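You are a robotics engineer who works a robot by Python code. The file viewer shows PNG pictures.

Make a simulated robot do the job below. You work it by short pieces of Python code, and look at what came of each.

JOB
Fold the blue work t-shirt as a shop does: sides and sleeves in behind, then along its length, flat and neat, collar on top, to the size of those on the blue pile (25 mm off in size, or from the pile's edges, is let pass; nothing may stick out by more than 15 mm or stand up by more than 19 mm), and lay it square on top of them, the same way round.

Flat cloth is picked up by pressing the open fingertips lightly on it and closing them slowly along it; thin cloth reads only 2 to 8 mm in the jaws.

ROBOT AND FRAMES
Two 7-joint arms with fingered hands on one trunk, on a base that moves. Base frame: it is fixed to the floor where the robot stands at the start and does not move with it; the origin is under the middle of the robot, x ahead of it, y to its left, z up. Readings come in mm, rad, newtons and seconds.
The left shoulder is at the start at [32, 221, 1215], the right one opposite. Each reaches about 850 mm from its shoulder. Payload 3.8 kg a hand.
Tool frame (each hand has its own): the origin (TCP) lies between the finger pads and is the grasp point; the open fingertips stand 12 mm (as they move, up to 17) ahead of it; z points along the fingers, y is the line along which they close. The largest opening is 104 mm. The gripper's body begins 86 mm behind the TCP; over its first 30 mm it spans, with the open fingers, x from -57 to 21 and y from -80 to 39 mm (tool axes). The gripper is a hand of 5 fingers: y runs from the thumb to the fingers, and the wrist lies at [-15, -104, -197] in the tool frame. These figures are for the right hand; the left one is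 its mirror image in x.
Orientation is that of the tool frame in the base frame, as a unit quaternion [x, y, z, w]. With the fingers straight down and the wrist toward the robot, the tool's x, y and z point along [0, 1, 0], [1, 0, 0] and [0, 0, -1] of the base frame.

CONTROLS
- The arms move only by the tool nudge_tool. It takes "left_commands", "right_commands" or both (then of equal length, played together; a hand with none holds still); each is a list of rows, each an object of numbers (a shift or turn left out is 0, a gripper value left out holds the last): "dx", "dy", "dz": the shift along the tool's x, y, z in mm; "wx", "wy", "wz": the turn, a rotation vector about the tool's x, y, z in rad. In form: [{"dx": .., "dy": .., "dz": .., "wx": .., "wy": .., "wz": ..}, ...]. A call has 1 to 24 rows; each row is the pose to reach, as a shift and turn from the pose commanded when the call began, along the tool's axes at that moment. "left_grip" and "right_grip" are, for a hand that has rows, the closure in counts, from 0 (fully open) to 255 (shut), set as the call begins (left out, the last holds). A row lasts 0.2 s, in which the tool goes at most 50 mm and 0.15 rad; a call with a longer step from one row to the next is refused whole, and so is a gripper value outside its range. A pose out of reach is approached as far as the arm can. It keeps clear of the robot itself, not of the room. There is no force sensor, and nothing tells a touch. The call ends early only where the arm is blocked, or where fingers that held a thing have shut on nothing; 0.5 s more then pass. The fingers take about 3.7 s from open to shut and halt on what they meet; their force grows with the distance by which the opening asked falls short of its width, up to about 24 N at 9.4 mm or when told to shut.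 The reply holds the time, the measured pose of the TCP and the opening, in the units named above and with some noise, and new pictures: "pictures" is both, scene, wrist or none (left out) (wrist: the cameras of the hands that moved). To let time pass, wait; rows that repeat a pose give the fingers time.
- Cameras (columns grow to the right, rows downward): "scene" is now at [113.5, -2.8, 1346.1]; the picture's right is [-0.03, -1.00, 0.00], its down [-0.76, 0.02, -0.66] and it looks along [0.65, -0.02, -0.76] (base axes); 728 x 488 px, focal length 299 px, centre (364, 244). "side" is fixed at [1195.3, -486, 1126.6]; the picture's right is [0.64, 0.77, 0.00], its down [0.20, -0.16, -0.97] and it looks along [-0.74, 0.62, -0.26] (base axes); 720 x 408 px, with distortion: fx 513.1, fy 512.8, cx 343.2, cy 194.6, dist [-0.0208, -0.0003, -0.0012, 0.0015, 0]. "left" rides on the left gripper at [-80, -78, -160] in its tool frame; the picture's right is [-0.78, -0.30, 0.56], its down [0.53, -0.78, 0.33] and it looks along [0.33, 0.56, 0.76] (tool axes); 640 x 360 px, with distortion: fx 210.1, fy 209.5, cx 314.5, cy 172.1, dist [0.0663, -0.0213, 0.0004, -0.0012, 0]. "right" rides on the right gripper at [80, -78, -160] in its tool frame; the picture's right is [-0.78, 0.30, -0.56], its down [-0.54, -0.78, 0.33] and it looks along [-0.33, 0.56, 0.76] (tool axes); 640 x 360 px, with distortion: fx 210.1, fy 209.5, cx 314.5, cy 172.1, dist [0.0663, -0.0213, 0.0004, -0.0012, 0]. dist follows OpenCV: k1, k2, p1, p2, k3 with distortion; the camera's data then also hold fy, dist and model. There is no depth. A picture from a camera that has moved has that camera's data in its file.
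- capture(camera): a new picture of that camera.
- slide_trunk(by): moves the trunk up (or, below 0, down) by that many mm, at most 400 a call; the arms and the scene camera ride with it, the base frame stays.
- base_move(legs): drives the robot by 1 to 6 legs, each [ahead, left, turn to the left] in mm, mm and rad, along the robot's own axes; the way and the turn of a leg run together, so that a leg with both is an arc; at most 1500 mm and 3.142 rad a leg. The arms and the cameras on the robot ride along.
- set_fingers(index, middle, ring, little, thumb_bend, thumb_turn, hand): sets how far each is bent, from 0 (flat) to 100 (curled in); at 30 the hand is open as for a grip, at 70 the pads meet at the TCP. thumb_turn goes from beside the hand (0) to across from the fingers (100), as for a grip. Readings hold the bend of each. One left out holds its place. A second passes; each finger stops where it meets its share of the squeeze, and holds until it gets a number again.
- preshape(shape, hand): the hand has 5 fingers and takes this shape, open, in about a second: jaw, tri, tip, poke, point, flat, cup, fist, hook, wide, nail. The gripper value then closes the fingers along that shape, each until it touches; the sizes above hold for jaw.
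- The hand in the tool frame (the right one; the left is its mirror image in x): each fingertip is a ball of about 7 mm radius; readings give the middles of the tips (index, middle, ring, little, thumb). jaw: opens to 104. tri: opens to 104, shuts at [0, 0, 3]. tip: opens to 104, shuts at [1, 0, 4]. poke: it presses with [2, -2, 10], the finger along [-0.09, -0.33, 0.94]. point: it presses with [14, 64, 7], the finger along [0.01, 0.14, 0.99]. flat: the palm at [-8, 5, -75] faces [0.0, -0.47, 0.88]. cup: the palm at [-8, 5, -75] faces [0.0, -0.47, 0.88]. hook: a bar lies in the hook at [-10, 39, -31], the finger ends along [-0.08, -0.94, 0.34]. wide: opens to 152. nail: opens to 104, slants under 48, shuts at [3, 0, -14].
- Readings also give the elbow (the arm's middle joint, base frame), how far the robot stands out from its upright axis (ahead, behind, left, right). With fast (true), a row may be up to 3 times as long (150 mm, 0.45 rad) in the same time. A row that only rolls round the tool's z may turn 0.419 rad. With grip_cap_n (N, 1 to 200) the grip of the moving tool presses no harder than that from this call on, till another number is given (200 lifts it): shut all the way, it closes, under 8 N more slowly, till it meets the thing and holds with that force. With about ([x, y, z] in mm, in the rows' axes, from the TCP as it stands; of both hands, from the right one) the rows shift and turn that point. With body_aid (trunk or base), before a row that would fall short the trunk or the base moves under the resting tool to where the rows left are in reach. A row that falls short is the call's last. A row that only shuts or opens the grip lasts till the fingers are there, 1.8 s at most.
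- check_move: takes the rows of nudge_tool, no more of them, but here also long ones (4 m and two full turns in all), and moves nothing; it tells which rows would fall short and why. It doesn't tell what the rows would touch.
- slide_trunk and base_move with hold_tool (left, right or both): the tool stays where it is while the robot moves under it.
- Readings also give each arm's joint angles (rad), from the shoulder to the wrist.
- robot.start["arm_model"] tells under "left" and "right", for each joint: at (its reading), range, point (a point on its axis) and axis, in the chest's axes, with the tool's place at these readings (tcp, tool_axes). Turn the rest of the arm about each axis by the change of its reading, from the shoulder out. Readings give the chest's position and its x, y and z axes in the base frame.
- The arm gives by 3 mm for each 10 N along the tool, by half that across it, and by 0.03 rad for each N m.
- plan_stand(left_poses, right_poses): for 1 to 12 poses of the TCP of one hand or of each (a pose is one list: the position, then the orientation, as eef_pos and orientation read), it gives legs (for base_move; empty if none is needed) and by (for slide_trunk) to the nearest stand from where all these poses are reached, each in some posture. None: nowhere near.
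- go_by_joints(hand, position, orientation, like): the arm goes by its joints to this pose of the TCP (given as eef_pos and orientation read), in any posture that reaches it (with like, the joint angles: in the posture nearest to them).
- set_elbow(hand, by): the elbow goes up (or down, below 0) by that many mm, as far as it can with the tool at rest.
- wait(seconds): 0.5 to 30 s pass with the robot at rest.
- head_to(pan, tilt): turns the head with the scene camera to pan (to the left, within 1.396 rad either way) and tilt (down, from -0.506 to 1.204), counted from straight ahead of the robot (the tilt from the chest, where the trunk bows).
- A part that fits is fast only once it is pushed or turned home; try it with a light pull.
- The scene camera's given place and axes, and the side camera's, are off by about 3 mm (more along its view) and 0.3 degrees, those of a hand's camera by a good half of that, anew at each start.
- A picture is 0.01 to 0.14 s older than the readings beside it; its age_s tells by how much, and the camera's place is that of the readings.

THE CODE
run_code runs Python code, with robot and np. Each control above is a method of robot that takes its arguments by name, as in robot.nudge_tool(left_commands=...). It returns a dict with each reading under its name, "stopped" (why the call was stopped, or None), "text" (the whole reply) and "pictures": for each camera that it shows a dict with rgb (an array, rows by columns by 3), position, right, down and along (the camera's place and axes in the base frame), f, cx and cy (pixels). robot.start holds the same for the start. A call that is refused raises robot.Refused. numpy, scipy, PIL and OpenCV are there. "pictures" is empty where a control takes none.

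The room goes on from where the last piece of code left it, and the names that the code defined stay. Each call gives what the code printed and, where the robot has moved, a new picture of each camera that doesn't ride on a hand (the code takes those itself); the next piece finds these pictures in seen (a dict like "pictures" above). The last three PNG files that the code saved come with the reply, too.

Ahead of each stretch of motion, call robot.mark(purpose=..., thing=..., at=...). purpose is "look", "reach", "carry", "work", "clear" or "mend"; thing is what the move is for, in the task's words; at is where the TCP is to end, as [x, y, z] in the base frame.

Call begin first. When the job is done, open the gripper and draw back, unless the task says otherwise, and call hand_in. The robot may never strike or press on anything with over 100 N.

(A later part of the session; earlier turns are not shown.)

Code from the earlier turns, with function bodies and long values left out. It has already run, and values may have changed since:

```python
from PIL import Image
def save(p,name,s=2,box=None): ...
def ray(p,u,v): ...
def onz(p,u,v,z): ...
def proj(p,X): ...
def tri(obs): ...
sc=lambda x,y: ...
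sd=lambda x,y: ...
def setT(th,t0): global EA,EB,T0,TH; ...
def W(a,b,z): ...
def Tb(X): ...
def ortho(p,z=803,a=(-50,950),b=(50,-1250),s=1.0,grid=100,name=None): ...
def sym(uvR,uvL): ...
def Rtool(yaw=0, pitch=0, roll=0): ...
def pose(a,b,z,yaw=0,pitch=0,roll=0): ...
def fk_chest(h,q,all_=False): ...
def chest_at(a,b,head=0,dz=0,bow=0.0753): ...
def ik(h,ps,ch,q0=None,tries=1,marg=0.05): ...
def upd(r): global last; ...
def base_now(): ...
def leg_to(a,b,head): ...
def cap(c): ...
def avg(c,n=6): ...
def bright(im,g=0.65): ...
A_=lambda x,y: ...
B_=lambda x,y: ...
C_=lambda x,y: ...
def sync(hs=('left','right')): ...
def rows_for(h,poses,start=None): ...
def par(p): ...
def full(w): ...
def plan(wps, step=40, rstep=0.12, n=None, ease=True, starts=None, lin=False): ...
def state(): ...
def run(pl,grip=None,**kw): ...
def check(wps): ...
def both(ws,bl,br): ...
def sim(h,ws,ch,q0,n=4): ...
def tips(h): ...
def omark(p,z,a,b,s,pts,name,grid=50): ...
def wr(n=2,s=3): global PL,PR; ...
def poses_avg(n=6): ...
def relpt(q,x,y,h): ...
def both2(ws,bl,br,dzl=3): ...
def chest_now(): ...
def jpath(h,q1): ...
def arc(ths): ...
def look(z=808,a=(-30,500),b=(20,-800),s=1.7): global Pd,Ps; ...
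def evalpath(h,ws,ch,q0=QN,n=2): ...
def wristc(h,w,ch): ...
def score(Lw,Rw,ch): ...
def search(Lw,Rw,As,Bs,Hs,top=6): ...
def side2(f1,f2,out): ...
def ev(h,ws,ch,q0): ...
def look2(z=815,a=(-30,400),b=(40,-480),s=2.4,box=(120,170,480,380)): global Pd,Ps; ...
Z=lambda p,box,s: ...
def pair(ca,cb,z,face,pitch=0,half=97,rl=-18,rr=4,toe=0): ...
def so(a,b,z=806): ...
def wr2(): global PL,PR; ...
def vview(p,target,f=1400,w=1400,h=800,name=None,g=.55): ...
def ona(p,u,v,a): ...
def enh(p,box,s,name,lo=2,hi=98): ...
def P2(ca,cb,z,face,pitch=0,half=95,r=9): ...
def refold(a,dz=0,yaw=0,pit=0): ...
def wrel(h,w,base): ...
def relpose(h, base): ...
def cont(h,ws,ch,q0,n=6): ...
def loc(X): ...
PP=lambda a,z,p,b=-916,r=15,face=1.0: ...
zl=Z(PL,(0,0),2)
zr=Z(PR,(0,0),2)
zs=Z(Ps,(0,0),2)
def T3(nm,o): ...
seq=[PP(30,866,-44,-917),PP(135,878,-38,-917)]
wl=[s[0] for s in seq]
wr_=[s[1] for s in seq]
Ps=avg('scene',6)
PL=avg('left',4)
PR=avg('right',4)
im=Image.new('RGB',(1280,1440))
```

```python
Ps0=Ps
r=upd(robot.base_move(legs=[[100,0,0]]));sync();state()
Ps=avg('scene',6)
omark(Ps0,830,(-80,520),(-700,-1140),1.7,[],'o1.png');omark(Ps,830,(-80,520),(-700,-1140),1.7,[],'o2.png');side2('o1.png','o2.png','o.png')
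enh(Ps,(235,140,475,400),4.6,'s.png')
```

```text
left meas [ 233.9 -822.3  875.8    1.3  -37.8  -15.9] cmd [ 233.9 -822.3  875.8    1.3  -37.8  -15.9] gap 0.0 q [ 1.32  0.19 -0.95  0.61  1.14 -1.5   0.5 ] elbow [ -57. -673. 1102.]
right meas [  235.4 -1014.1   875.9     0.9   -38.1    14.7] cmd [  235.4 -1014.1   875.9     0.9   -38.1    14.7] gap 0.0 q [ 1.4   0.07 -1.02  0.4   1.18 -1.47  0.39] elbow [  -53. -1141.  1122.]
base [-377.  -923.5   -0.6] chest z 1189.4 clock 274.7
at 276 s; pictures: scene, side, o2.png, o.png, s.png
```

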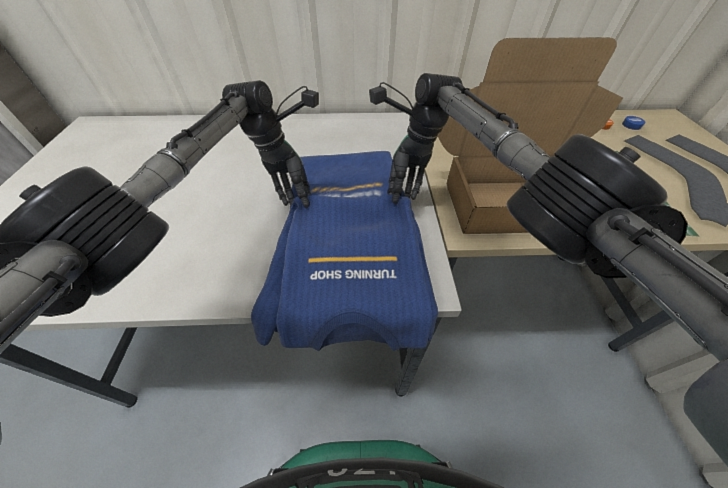

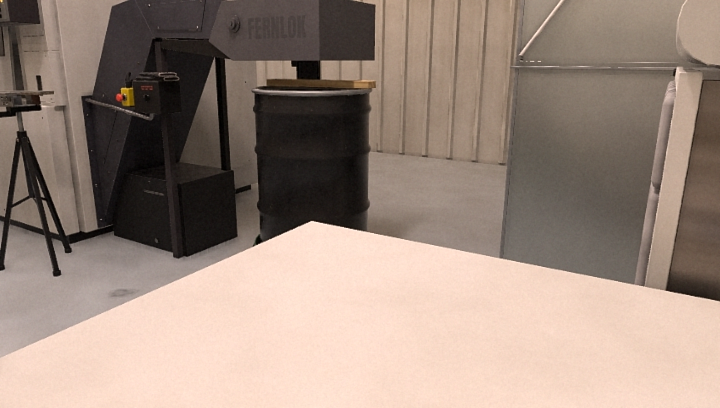

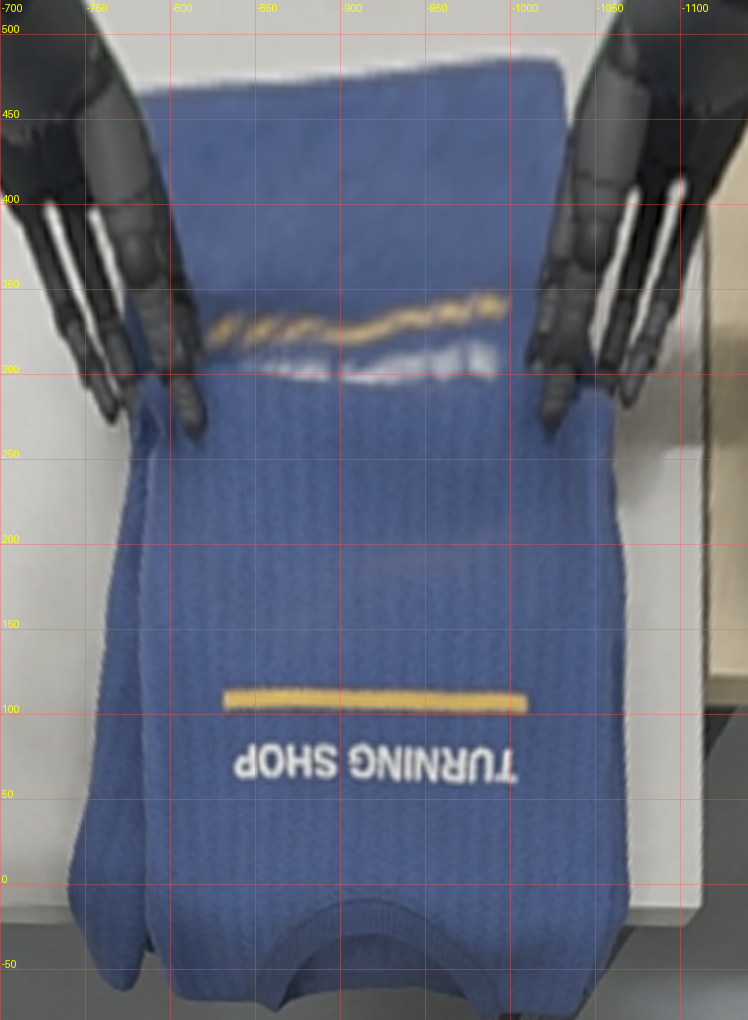

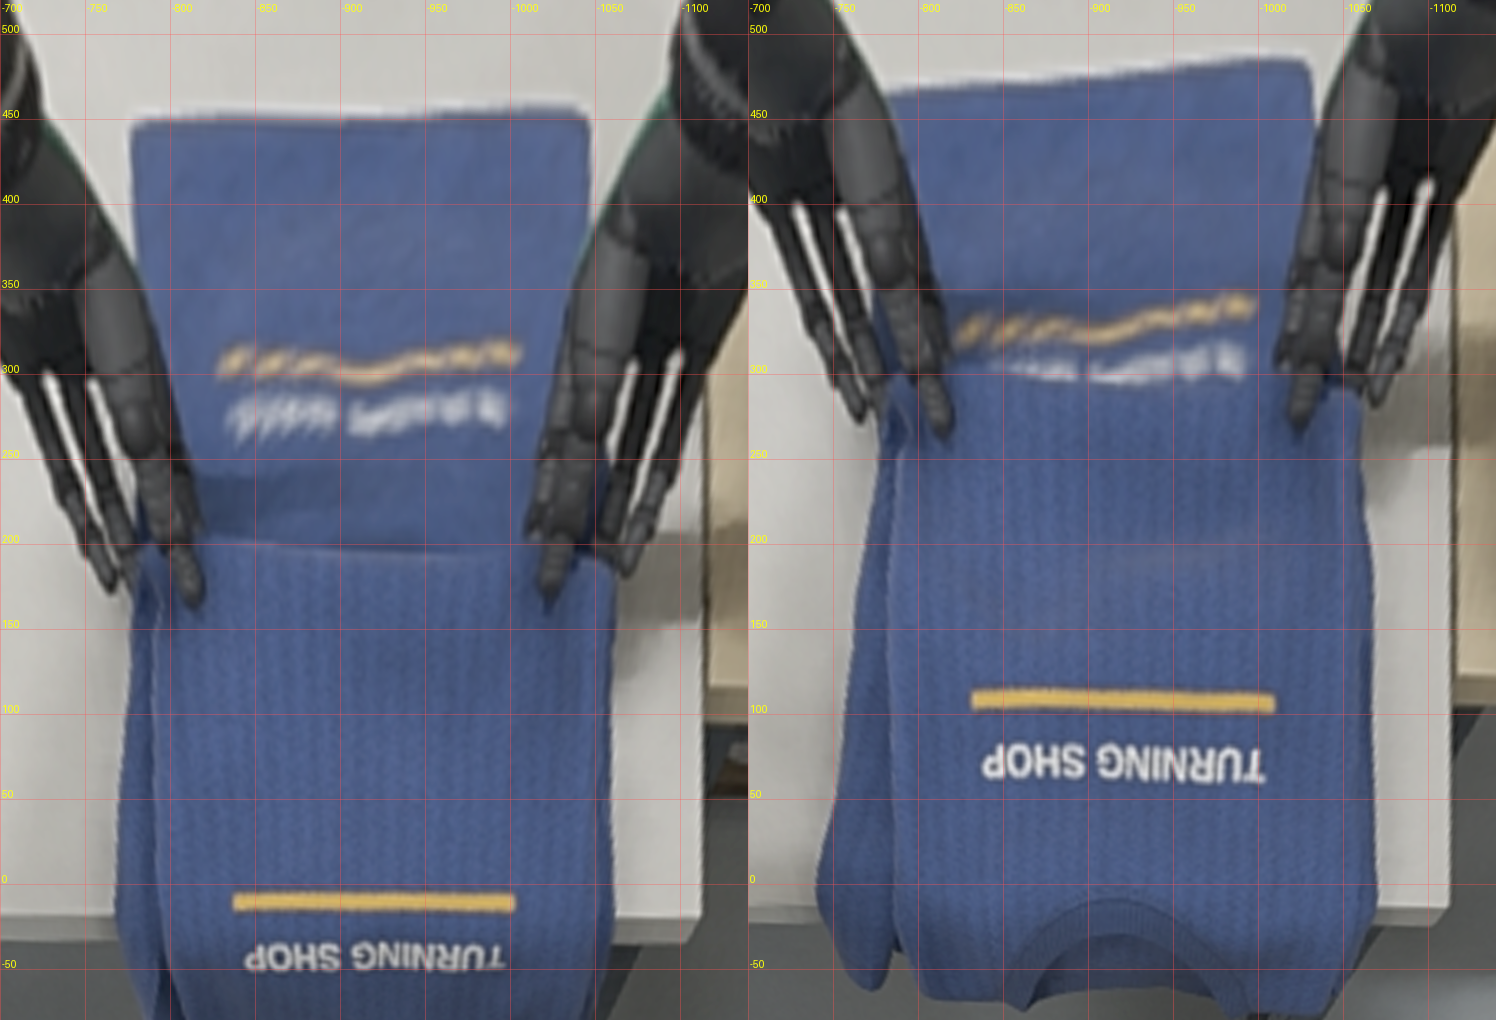

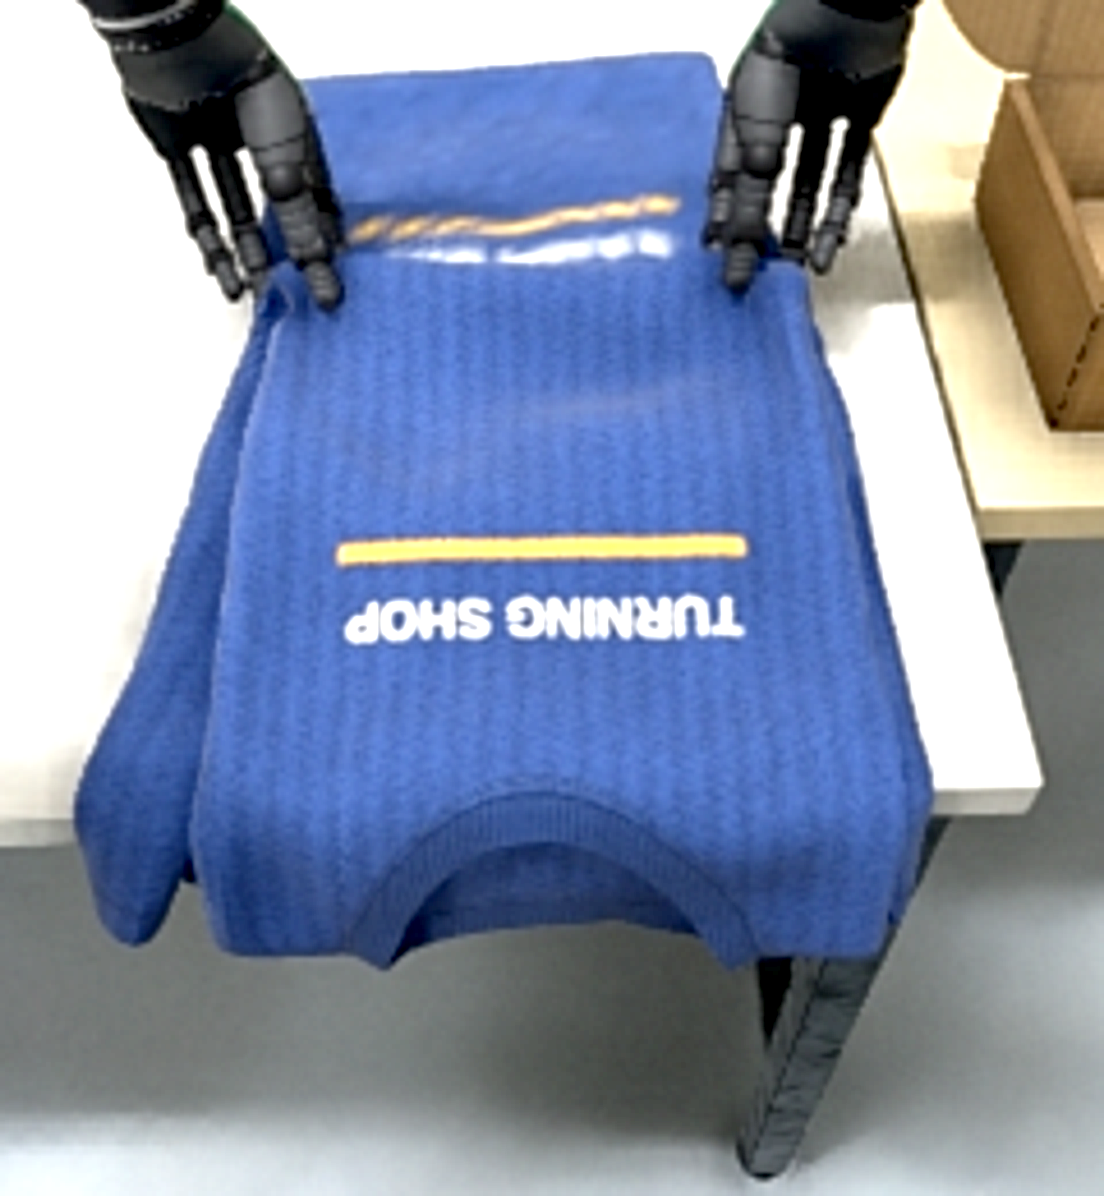

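```python
robot.mark(purpose='mend',thing='folded blue t-shirt (off the pile, to tuck its hem flap on the table)',at=list(map(float,W(330,-245,835))))
seq=[PP(190,925,-34,-918),PP(110,992,-30,-918),PP(0,1075,-28,-918),PP(-50,1060,-30,-918)]
wl=[s[0] for s in seq];wr_=[s[1] for s in seq]
check({'left':wl,'right':wr_})
r=run(plan({'left':wl,'right':wr_},step=22));state()
Ps=avg('scene',6);PL=avg('left',6);PR=avg('right',6)
omark(Ps,830,(-80,520),(-700,-1140),1.7,[],'o1.png');omark(PL,830,(-80,520),(-700,-1140),1.7,[],'o2.png');side2('o1.png','o2.png','o.png')
save(bright(PR['rgb'],.65),'r.png',2)
```

```text
every row is in reach
left fingertips at the last pose, as now bent (base frame): [[576.0, -682.0, 1056.0], [570.0, -672.0, 1053.0], [559.0, -652.0, 1054.0], [559.0, -634.0, 1060.0], [561.0, -682.0, 1064.0]]
right fingertips at the last pose, as now bent (base frame): [[632.0, -850.0, 1058.0], [637.0, -866.0, 1052.0], [641.0, -884.0, 1052.0], [649.0, -899.0, 1061.0], [622.0, -863.0, 1063.0]]
left meas [ -52.7 -821.3 1061.2    1.1  -30.   -15.8] cmd [ -51.7 -822.  1060.     1.   -30.   -16. ] gap 0.0 q [ 1.25  0.96 -0.82  2.32  1.59 -1.78  1.45] elbow [-157. -478. 1128.]
right meas [  -49.9 -1014.6  1060.4     0.8   -29.6    15. ] cmd [  -48.3 -1014.   1060.      1.    -30.     15. ] gap 0.0 q [ 1.34  0.91 -0.92  2.29  1.58 -1.75  1.43] elbow [ -148. -1363.  1138.]
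base [-377.1 -923.5   -0.6] chest z 1189.6 clock 279.9
at 282 s; pictures: scene, side, o2.png, o.png, r.png
```

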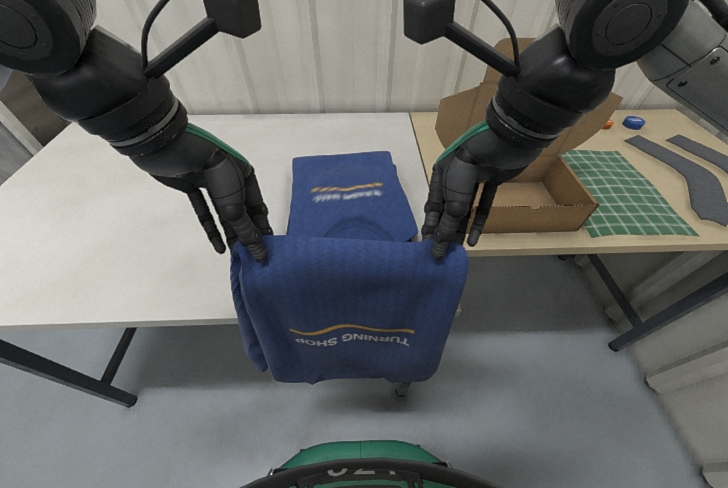

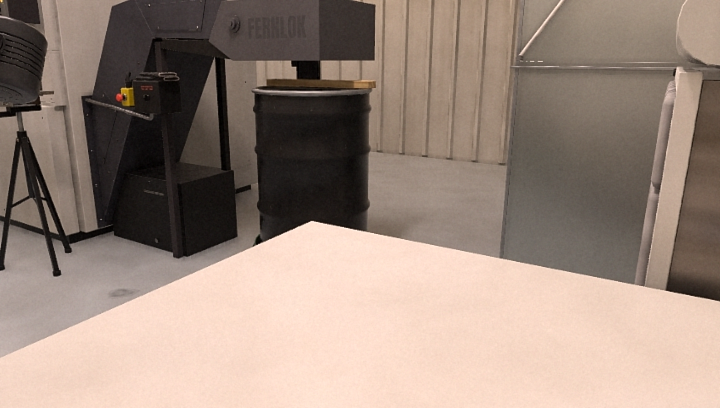

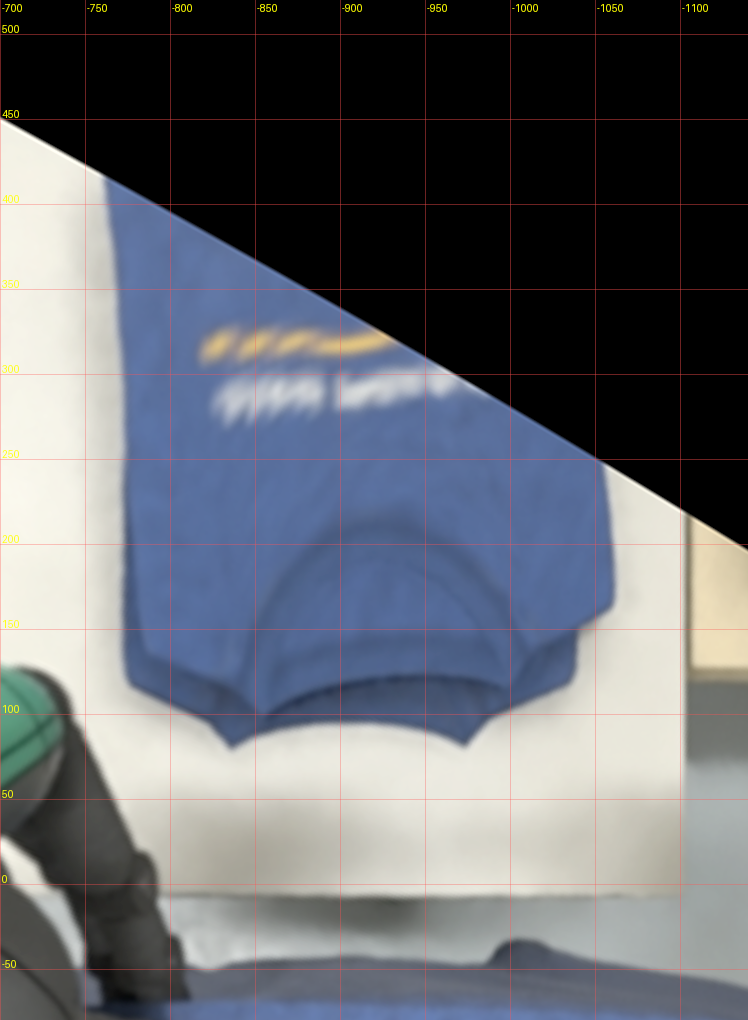

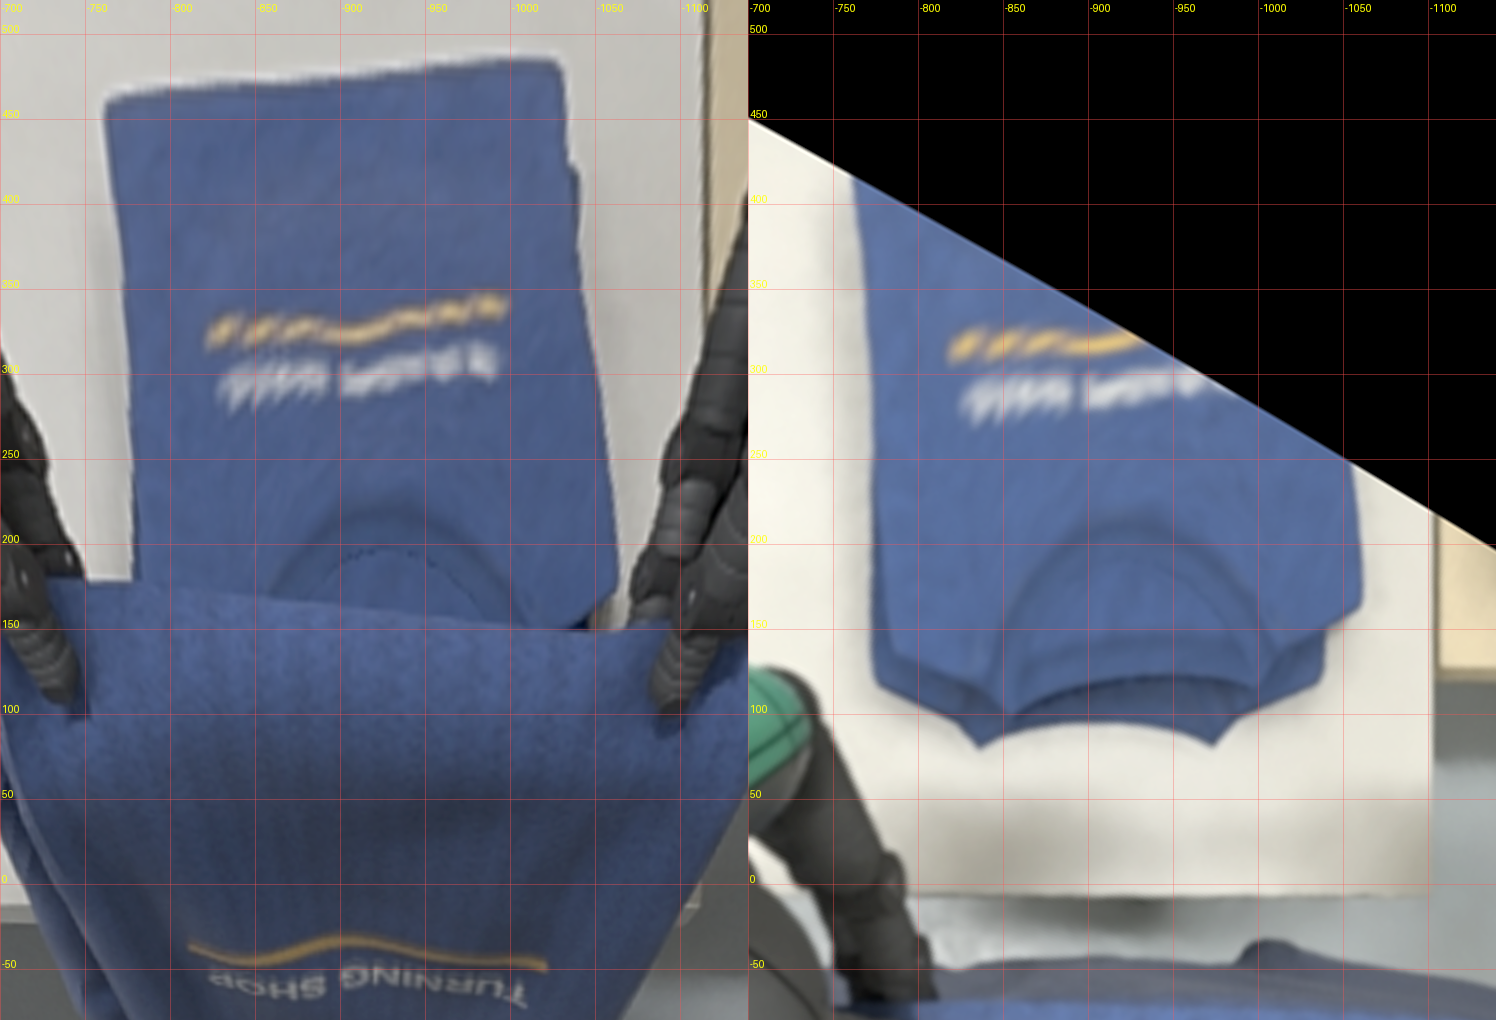

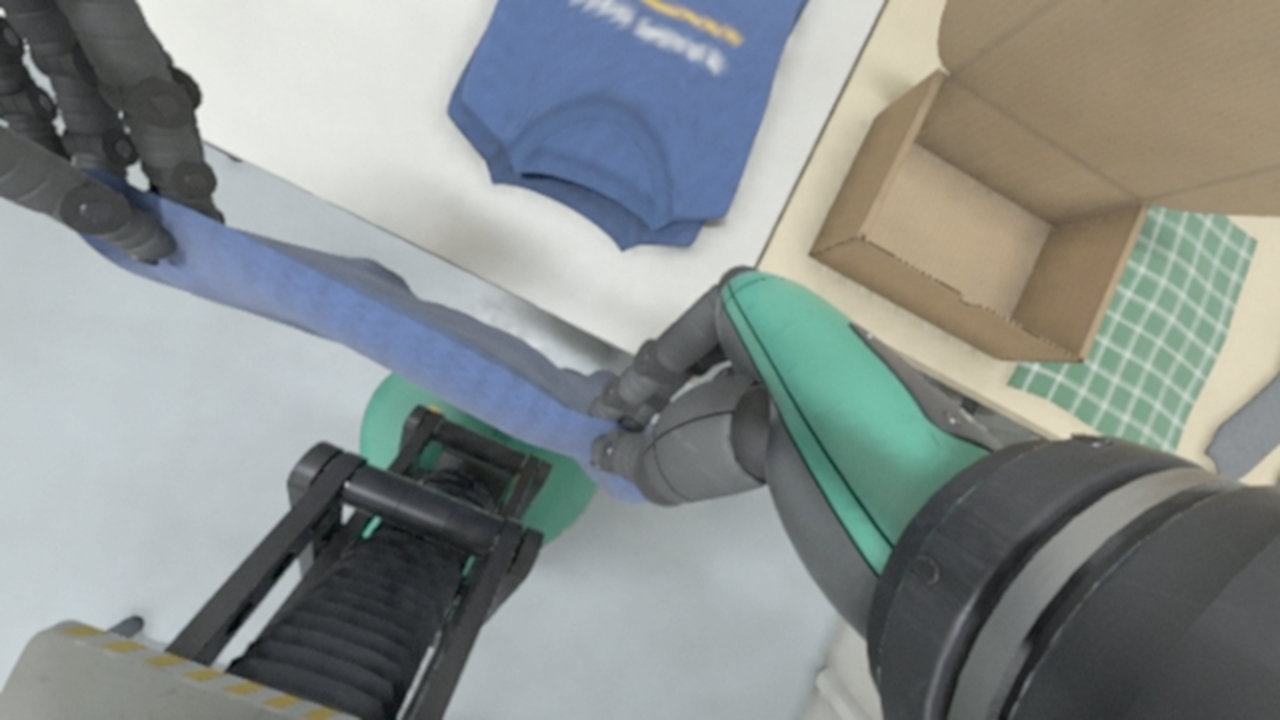

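```python
r=upd(robot.base_move(legs=[leg_to(-420,-350,0)]));sync();state()
B0=-350
PT=lambda a,z,p,r=15: pair(a,B0,z,0,p,96,-r-1,r)
seq=[PT(-62,950,-36),PT(-30,868,-44),PT(35,848,-46),PT(110,846,-48)]
wl=[s[0] for s in seq];wr_=[s[1] for s in seq]
check({'left':wl,'right':wr_})
```

```text
left meas [ -95.2 -254.9 1060.9    1.   -30.1  -16.1] cmd [ -95.2 -254.9 1060.9    1.   -30.1  -16.1] gap 0.0 q [ 1.25  0.96 -0.82  2.32  1.59 -1.77  1.45] elbow [-201.   89. 1128.]
right meas [ -91.3 -447.8 1059.7    1.   -29.7   14.9] cmd [ -91.3 -447.8 1059.7    1.   -29.7   14.9] gap 0.0 q [ 1.34  0.91 -0.93  2.29  1.58 -1.75  1.43] elbow [-188. -797. 1138.]
base [-420.4 -358.    -0.3] chest z 1189.5 clock 286.3
every row is in reach
left fingertips at the last pose, as now bent (base frame): [[554.0, -92.0, 841.0], [547.0, -82.0, 838.0], [537.0, -62.0, 841.0], [539.0, -43.0, 845.0], [542.0, -92.0, 853.0]]
right fingertips at the last pose, as now bent (base frame): [[608.0, -260.0, 844.0], [611.0, -276.0, 838.0], [614.0, -295.0, 840.0], [625.0, -309.0, 846.0], [599.0, -272.0, 853.0]]
at 287 s; pictures: scene, side
```

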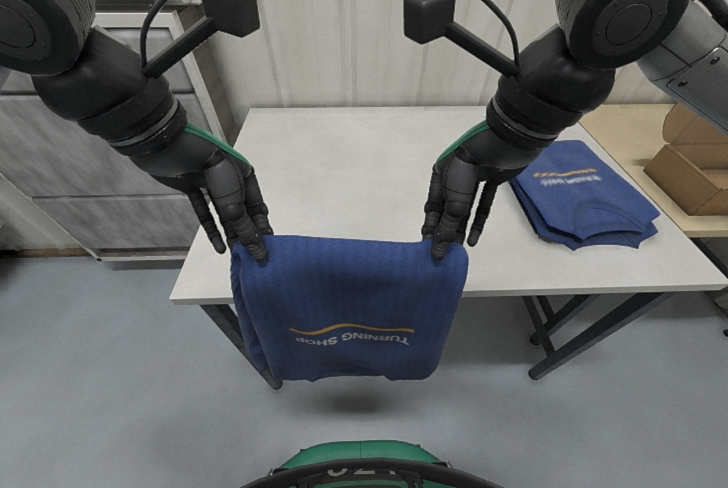

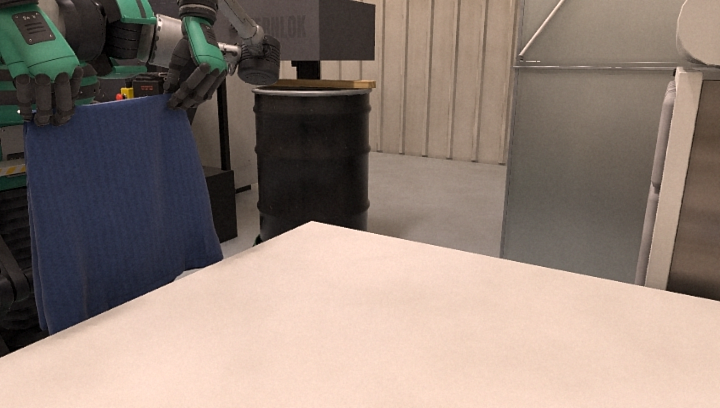

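```python
Pd=avg('side',4);enh(Pd,(0,60,260,350),4,'c0.png')
r=run(plan({'left':wl,'right':wr_},step=22,rstep=0.1))
r=upd(robot.base_move(legs=[[160,0,0]]));sync();state()
Ps=avg('scene',6);omark(Ps,820,(-120,380),(-130,-570),2,[],'a.png')
Pd=avg('side',4);save(bright(Pd['rgb'],.6),'c.png',3,(0,140,420,408))
```

```text
left meas [ 269.4 -255.3  845.7    0.2  -48.   -16.2] cmd [ 269.4 -255.3  845.7    0.2  -48.   -16.2] gap 0.0 q [ 1.2   0.39 -1.1   0.98  1.34 -1.58  0.69] elbow [  36.  -52. 1071.]
right meas [ 269.2 -446.6  845.6    0.4  -47.8   15.4] cmd [ 269.2 -446.6  845.6    0.4  -47.8   15.4] gap 0.0 q [ 1.24  0.34 -1.18  0.95  1.38 -1.56  0.7 ] elbow [  41. -655. 1078.]
base [-261.1 -361.7   -0.5] chest z 1189.6 clock 293.6
at 294 s; pictures: scene, side, c0.png, a.png, c.png
```

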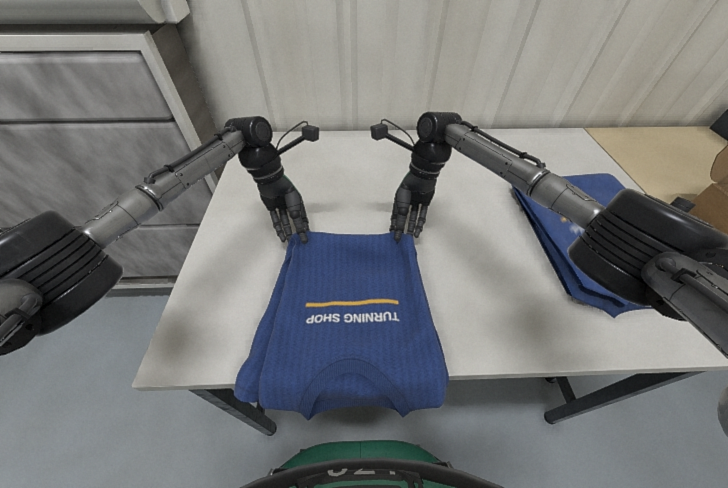

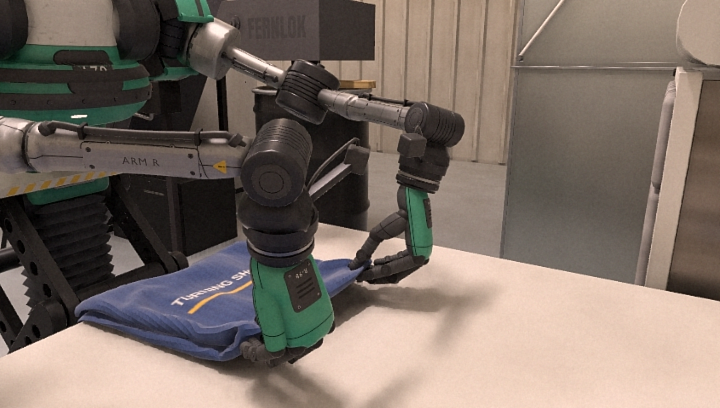

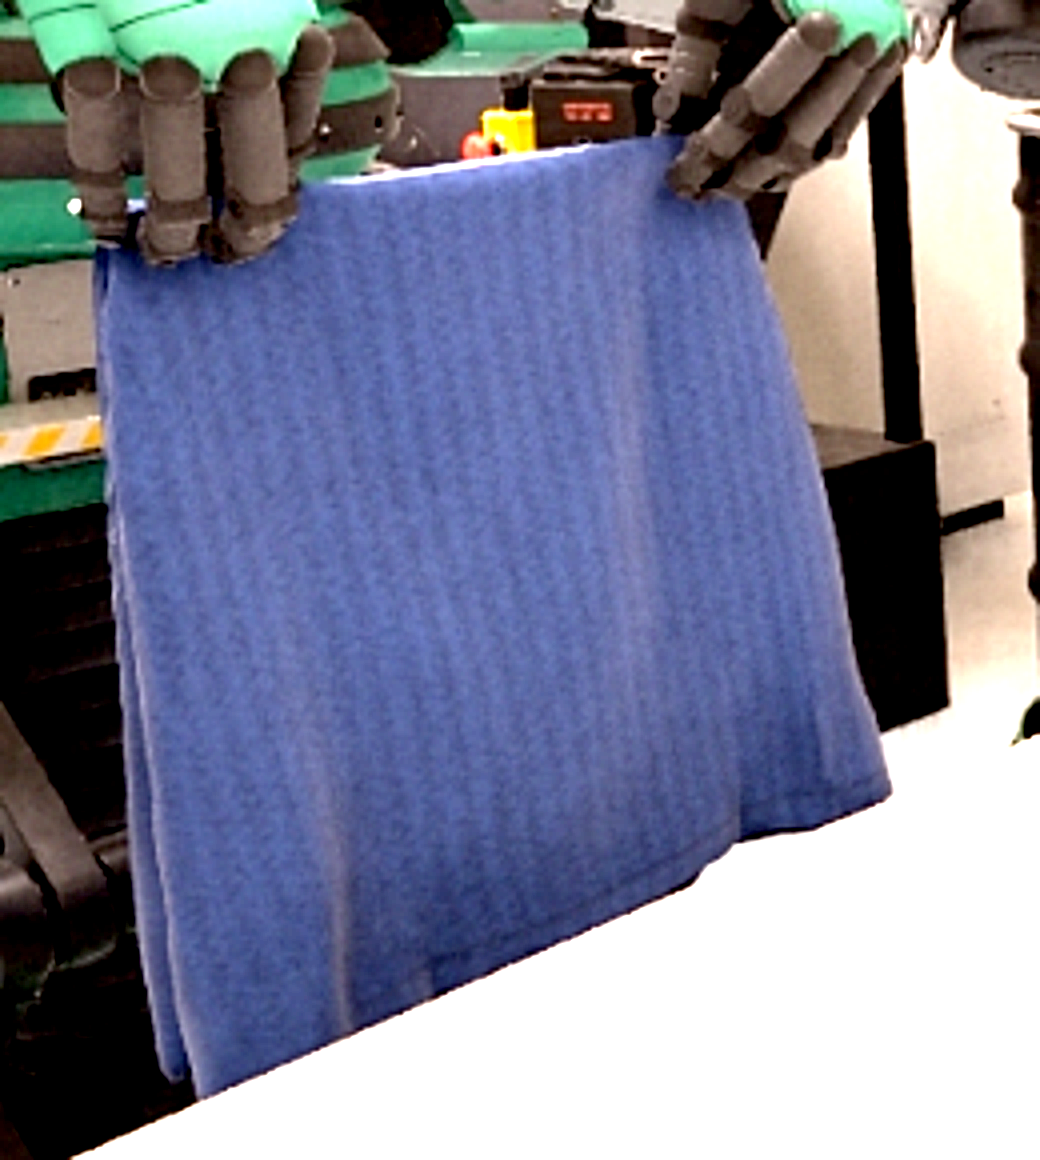

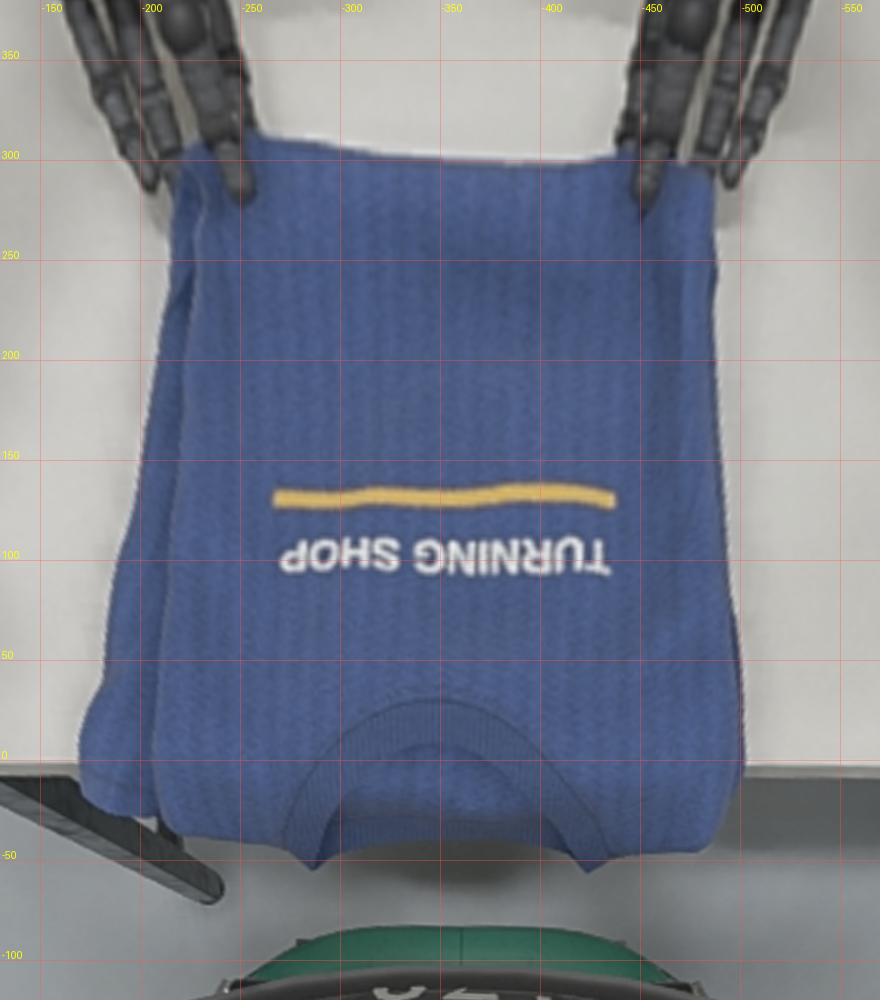

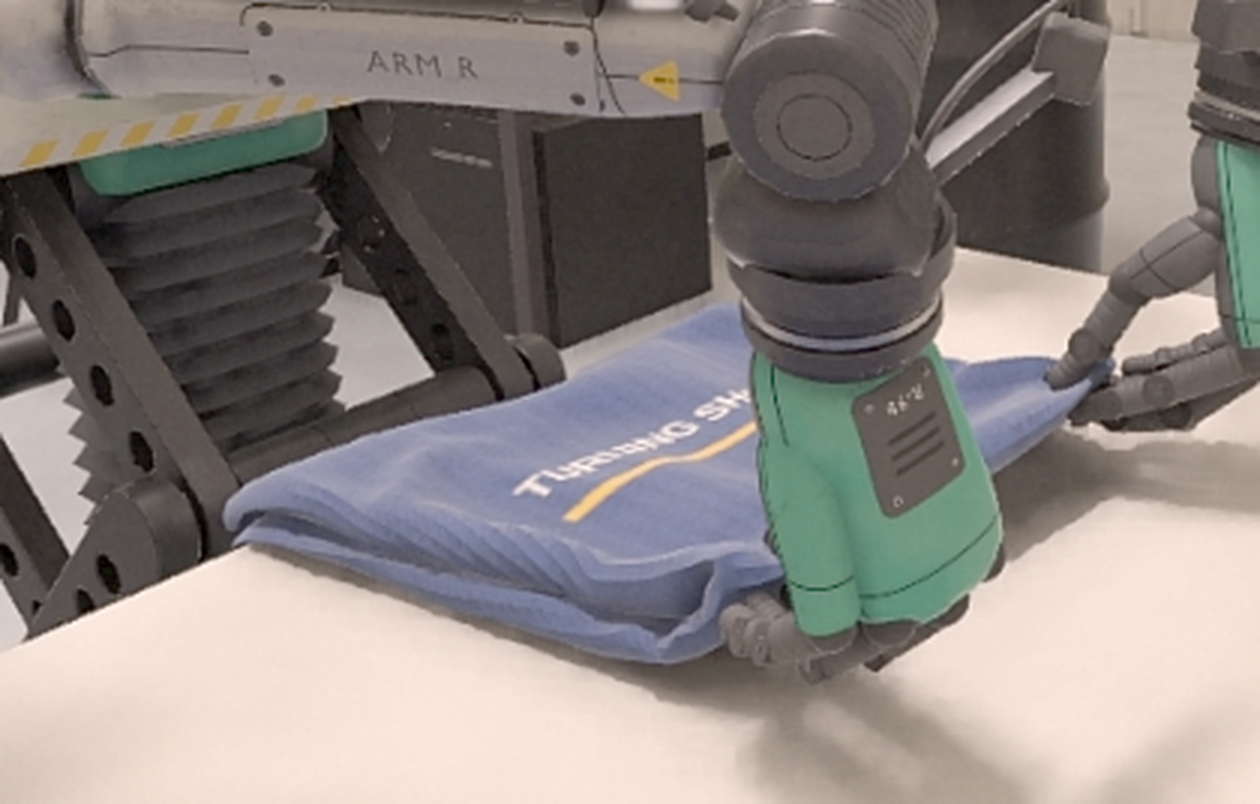

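```python
s1=PT(276,838,-53);s2=PT(284,846,-50);s3=PT(318,850,-42);s4=PT(325,900,-25)
check({'left':[s[0] for s in(s1,s2,s3,s4)],'right':[s[1] for s in(s1,s2,s3,s4)]})
r=run(plan({'left':[s1[0]],'right':[s1[1]]},n=3,ease=False))
robot.mark(purpose='clear',thing='fold of the blue t-shirt',at=list(map(float,W(325,-254,900))))
r=run(plan({'left':[s2[0]],'right':[s2[1]]},n=6,ease=False),grip=150)
state();print(tips('left').round(0),tips('right').round(0))
Pd=avg('side',4);save(bright(Pd['rgb'],.6),'c.png',3,(40,160,460,408));wr2()
```

```text
every row is in reach
left fingertips at the last pose, as now bent (base frame): [[759.0, -25.0, 896.0], [754.0, -15.0, 892.0], [743.0, 5.0, 893.0], [743.0, 23.0, 900.0], [744.0, -26.0, 903.0]]
right fingertips at the last pose, as now bent (base frame): [[812.0, -194.0, 899.0], [817.0, -210.0, 893.0], [821.0, -228.0, 893.0], [829.0, -243.0, 901.0], [801.0, -207.0, 902.0]]
left meas [ 283.6 -254.   846.4   -0.1  -50.2  -16. ] cmd [ 284. -254.  846.    0.  -50.  -16.] gap 44.5 q [ 1.26  0.29 -1.11  0.76  1.35 -1.61  0.59] elbow [  48.  -82. 1082.]
right meas [ 283.4 -446.   846.6    0.2  -50.1   15.2] cmd [ 284. -446.  846.    0.  -50.   15.] gap 43.3 q [ 1.29  0.23 -1.17  0.71  1.38 -1.59  0.59] elbow [  51. -621. 1089.]
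base [-261.1 -361.7   -0.5] chest z 1189.6 clock 296.7
[[ 300. -261.  823.]
 [ 298. -245.  819.]
 [ 296. -227.  819.]
 [ 304. -209.  822.]
 [ 263. -255.  867.]] [[ 301. -439.  822.]
 [ 298. -456.  820.]
 [ 297. -472.  819.]
 [ 304. -489.  823.]
 [ 262. -446.  868.]]
at 297 s; pictures: scene, side, c.png, wr.png
```

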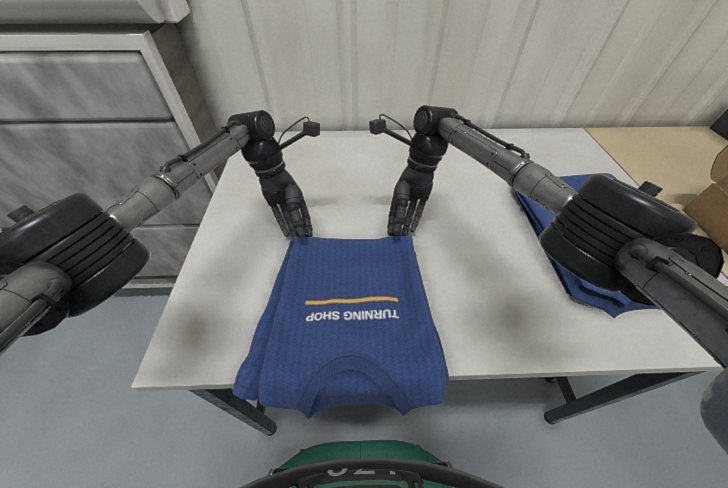

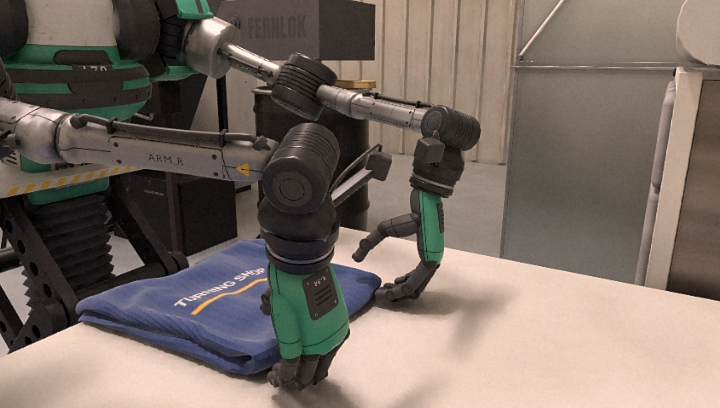

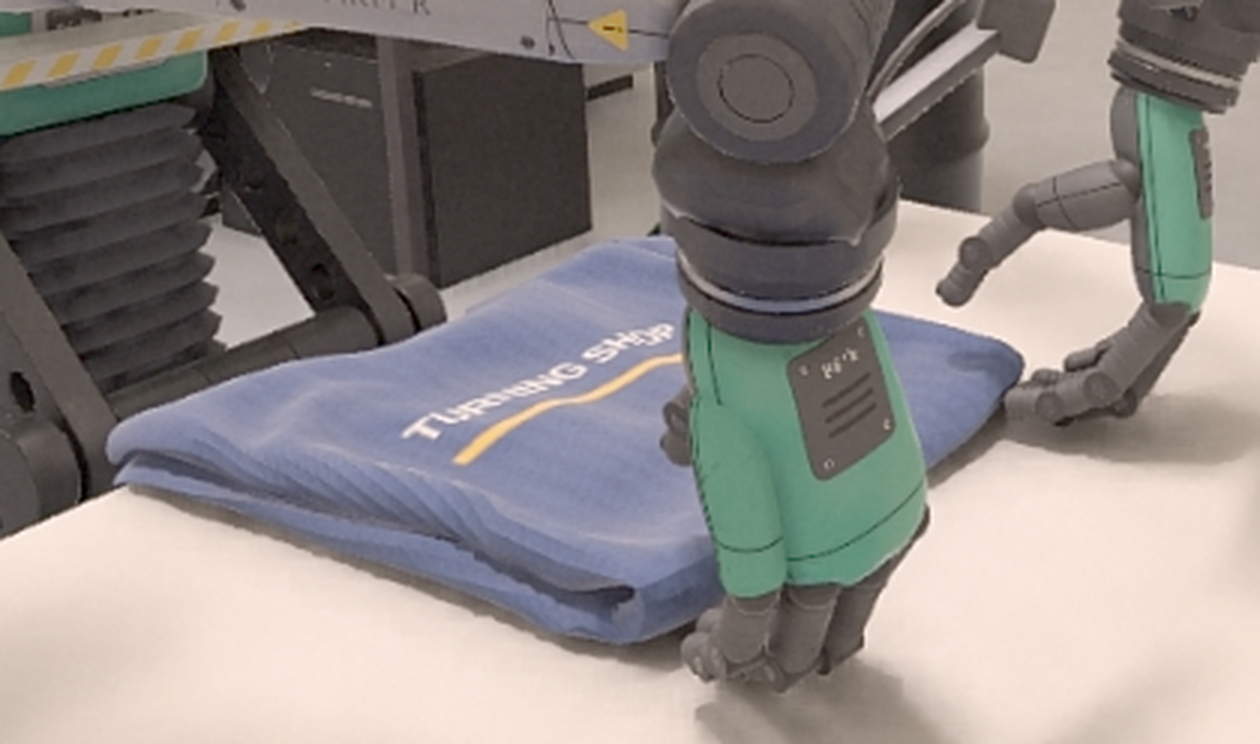

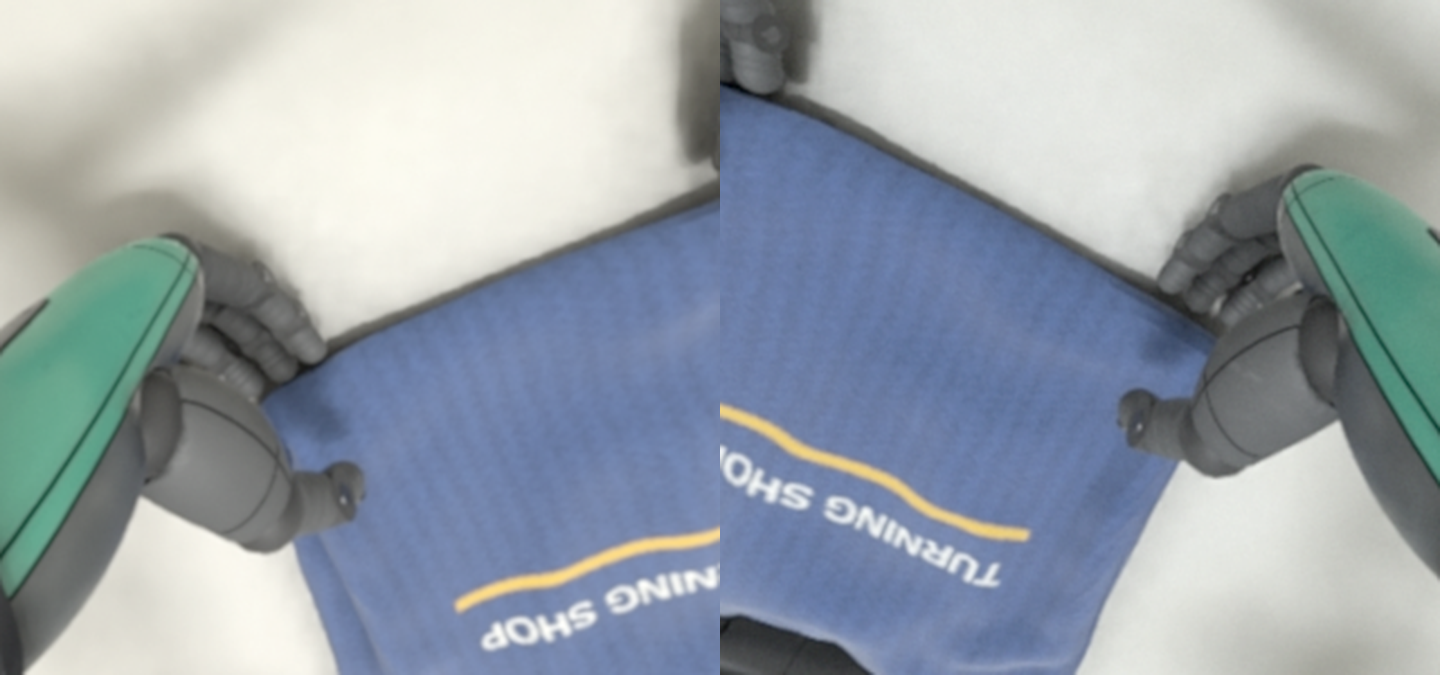

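```python
import inspect
state()
print(s3,s4)
```

```text
left meas [ 283.6 -254.   846.4   -0.1  -50.2  -16. ] cmd [ 284. -254.  846.    0.  -50.  -16.] gap 44.5 q [ 1.26  0.29 -1.11  0.76  1.35 -1.61  0.59] elbow [  48.  -82. 1082.]
right meas [ 283.4 -446.   846.6    0.2  -50.1   15.2] cmd [ 284. -446.  846.    0.  -50.   15.] gap 43.3 q [ 1.29  0.23 -1.17  0.71  1.38 -1.59  0.59] elbow [  51. -621. 1089.]
base [-261.1 -361.7   -0.5] chest z 1189.6 clock 296.7
((np.float64(318.0), np.float64(-254.0), 850, 0, -42, -16), (np.float64(318.0), np.float64(-446.0), 850, 0, -42, 15)) ((np.float64(325.0), np.float64(-254.0), 900, 0, -25, -16), (np.float64(325.0), np.float64(-446.0), 900, 0, -25, 15))
at 297 s; pictures: none, as the robot has not moved
```

```python
import io, contextlib
s5=((300,-170,1010,0,-5,-16),(300,-530,1010,0,-5,15))
check({'left':[s3[0],s4[0],s5[0]],'right':[s3[1],s4[1],s5[1]]})
robot.mark(purpose='clear',thing='blue work t-shirt',at=list(map(float,W(*s5[0][:3]))))
pl=plan({'left':[s3[0],s4[0],s5[0]],'right':[s3[1],s4[1],s5[1]]},step=30)
print(len(pl['left']))
run(pl)
state()
S=avg('scene',5); D=avg('side',5)
save(S,'s.png',2); save(D,'d.png',2)
```

```text
every row is in reach
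left fingertips at the last pose, as now bent (base frame): [[735.0, 55.0, 1006.0], [729.0, 71.0, 1001.0], [724.0, 87.0, 1001.0], [721.0, 105.0, 1008.0], [678.0, 43.0, 1010.0]]
right fingertips at the last pose, as now bent (base frame): [[841.0, -274.0, 1006.0], [846.0, -290.0, 1002.0], [852.0, -305.0, 1001.0], [859.0, -321.0, 1009.0], [787.0, -298.0, 1011.0]]
11
left meas [ 298.6 -169.8 1010.6   -0.1   -5.1  -16.1] cmd [ 300. -170. 1010.    0.   -5.  -16.] gap 43.7 q [ 1.2   0.96 -0.93  1.8   1.16 -1.28  0.83] elbow [ -45.   86. 1117.]
right meas [ 298.8 -530.4 1010.2   -0.    -4.9   14.9] cmd [ 300. -530. 1010.   -0.   -5.   15.] gap 43.3 q [ 1.28  0.92 -1.03  1.8   1.14 -1.28  0.88] elbow [ -36. -799. 1125.]
base [-261.1 -361.7   -0.5] chest z 1190.1 clock 299.7
at 300 s; pictures: scene, side, s.png, d.png
```

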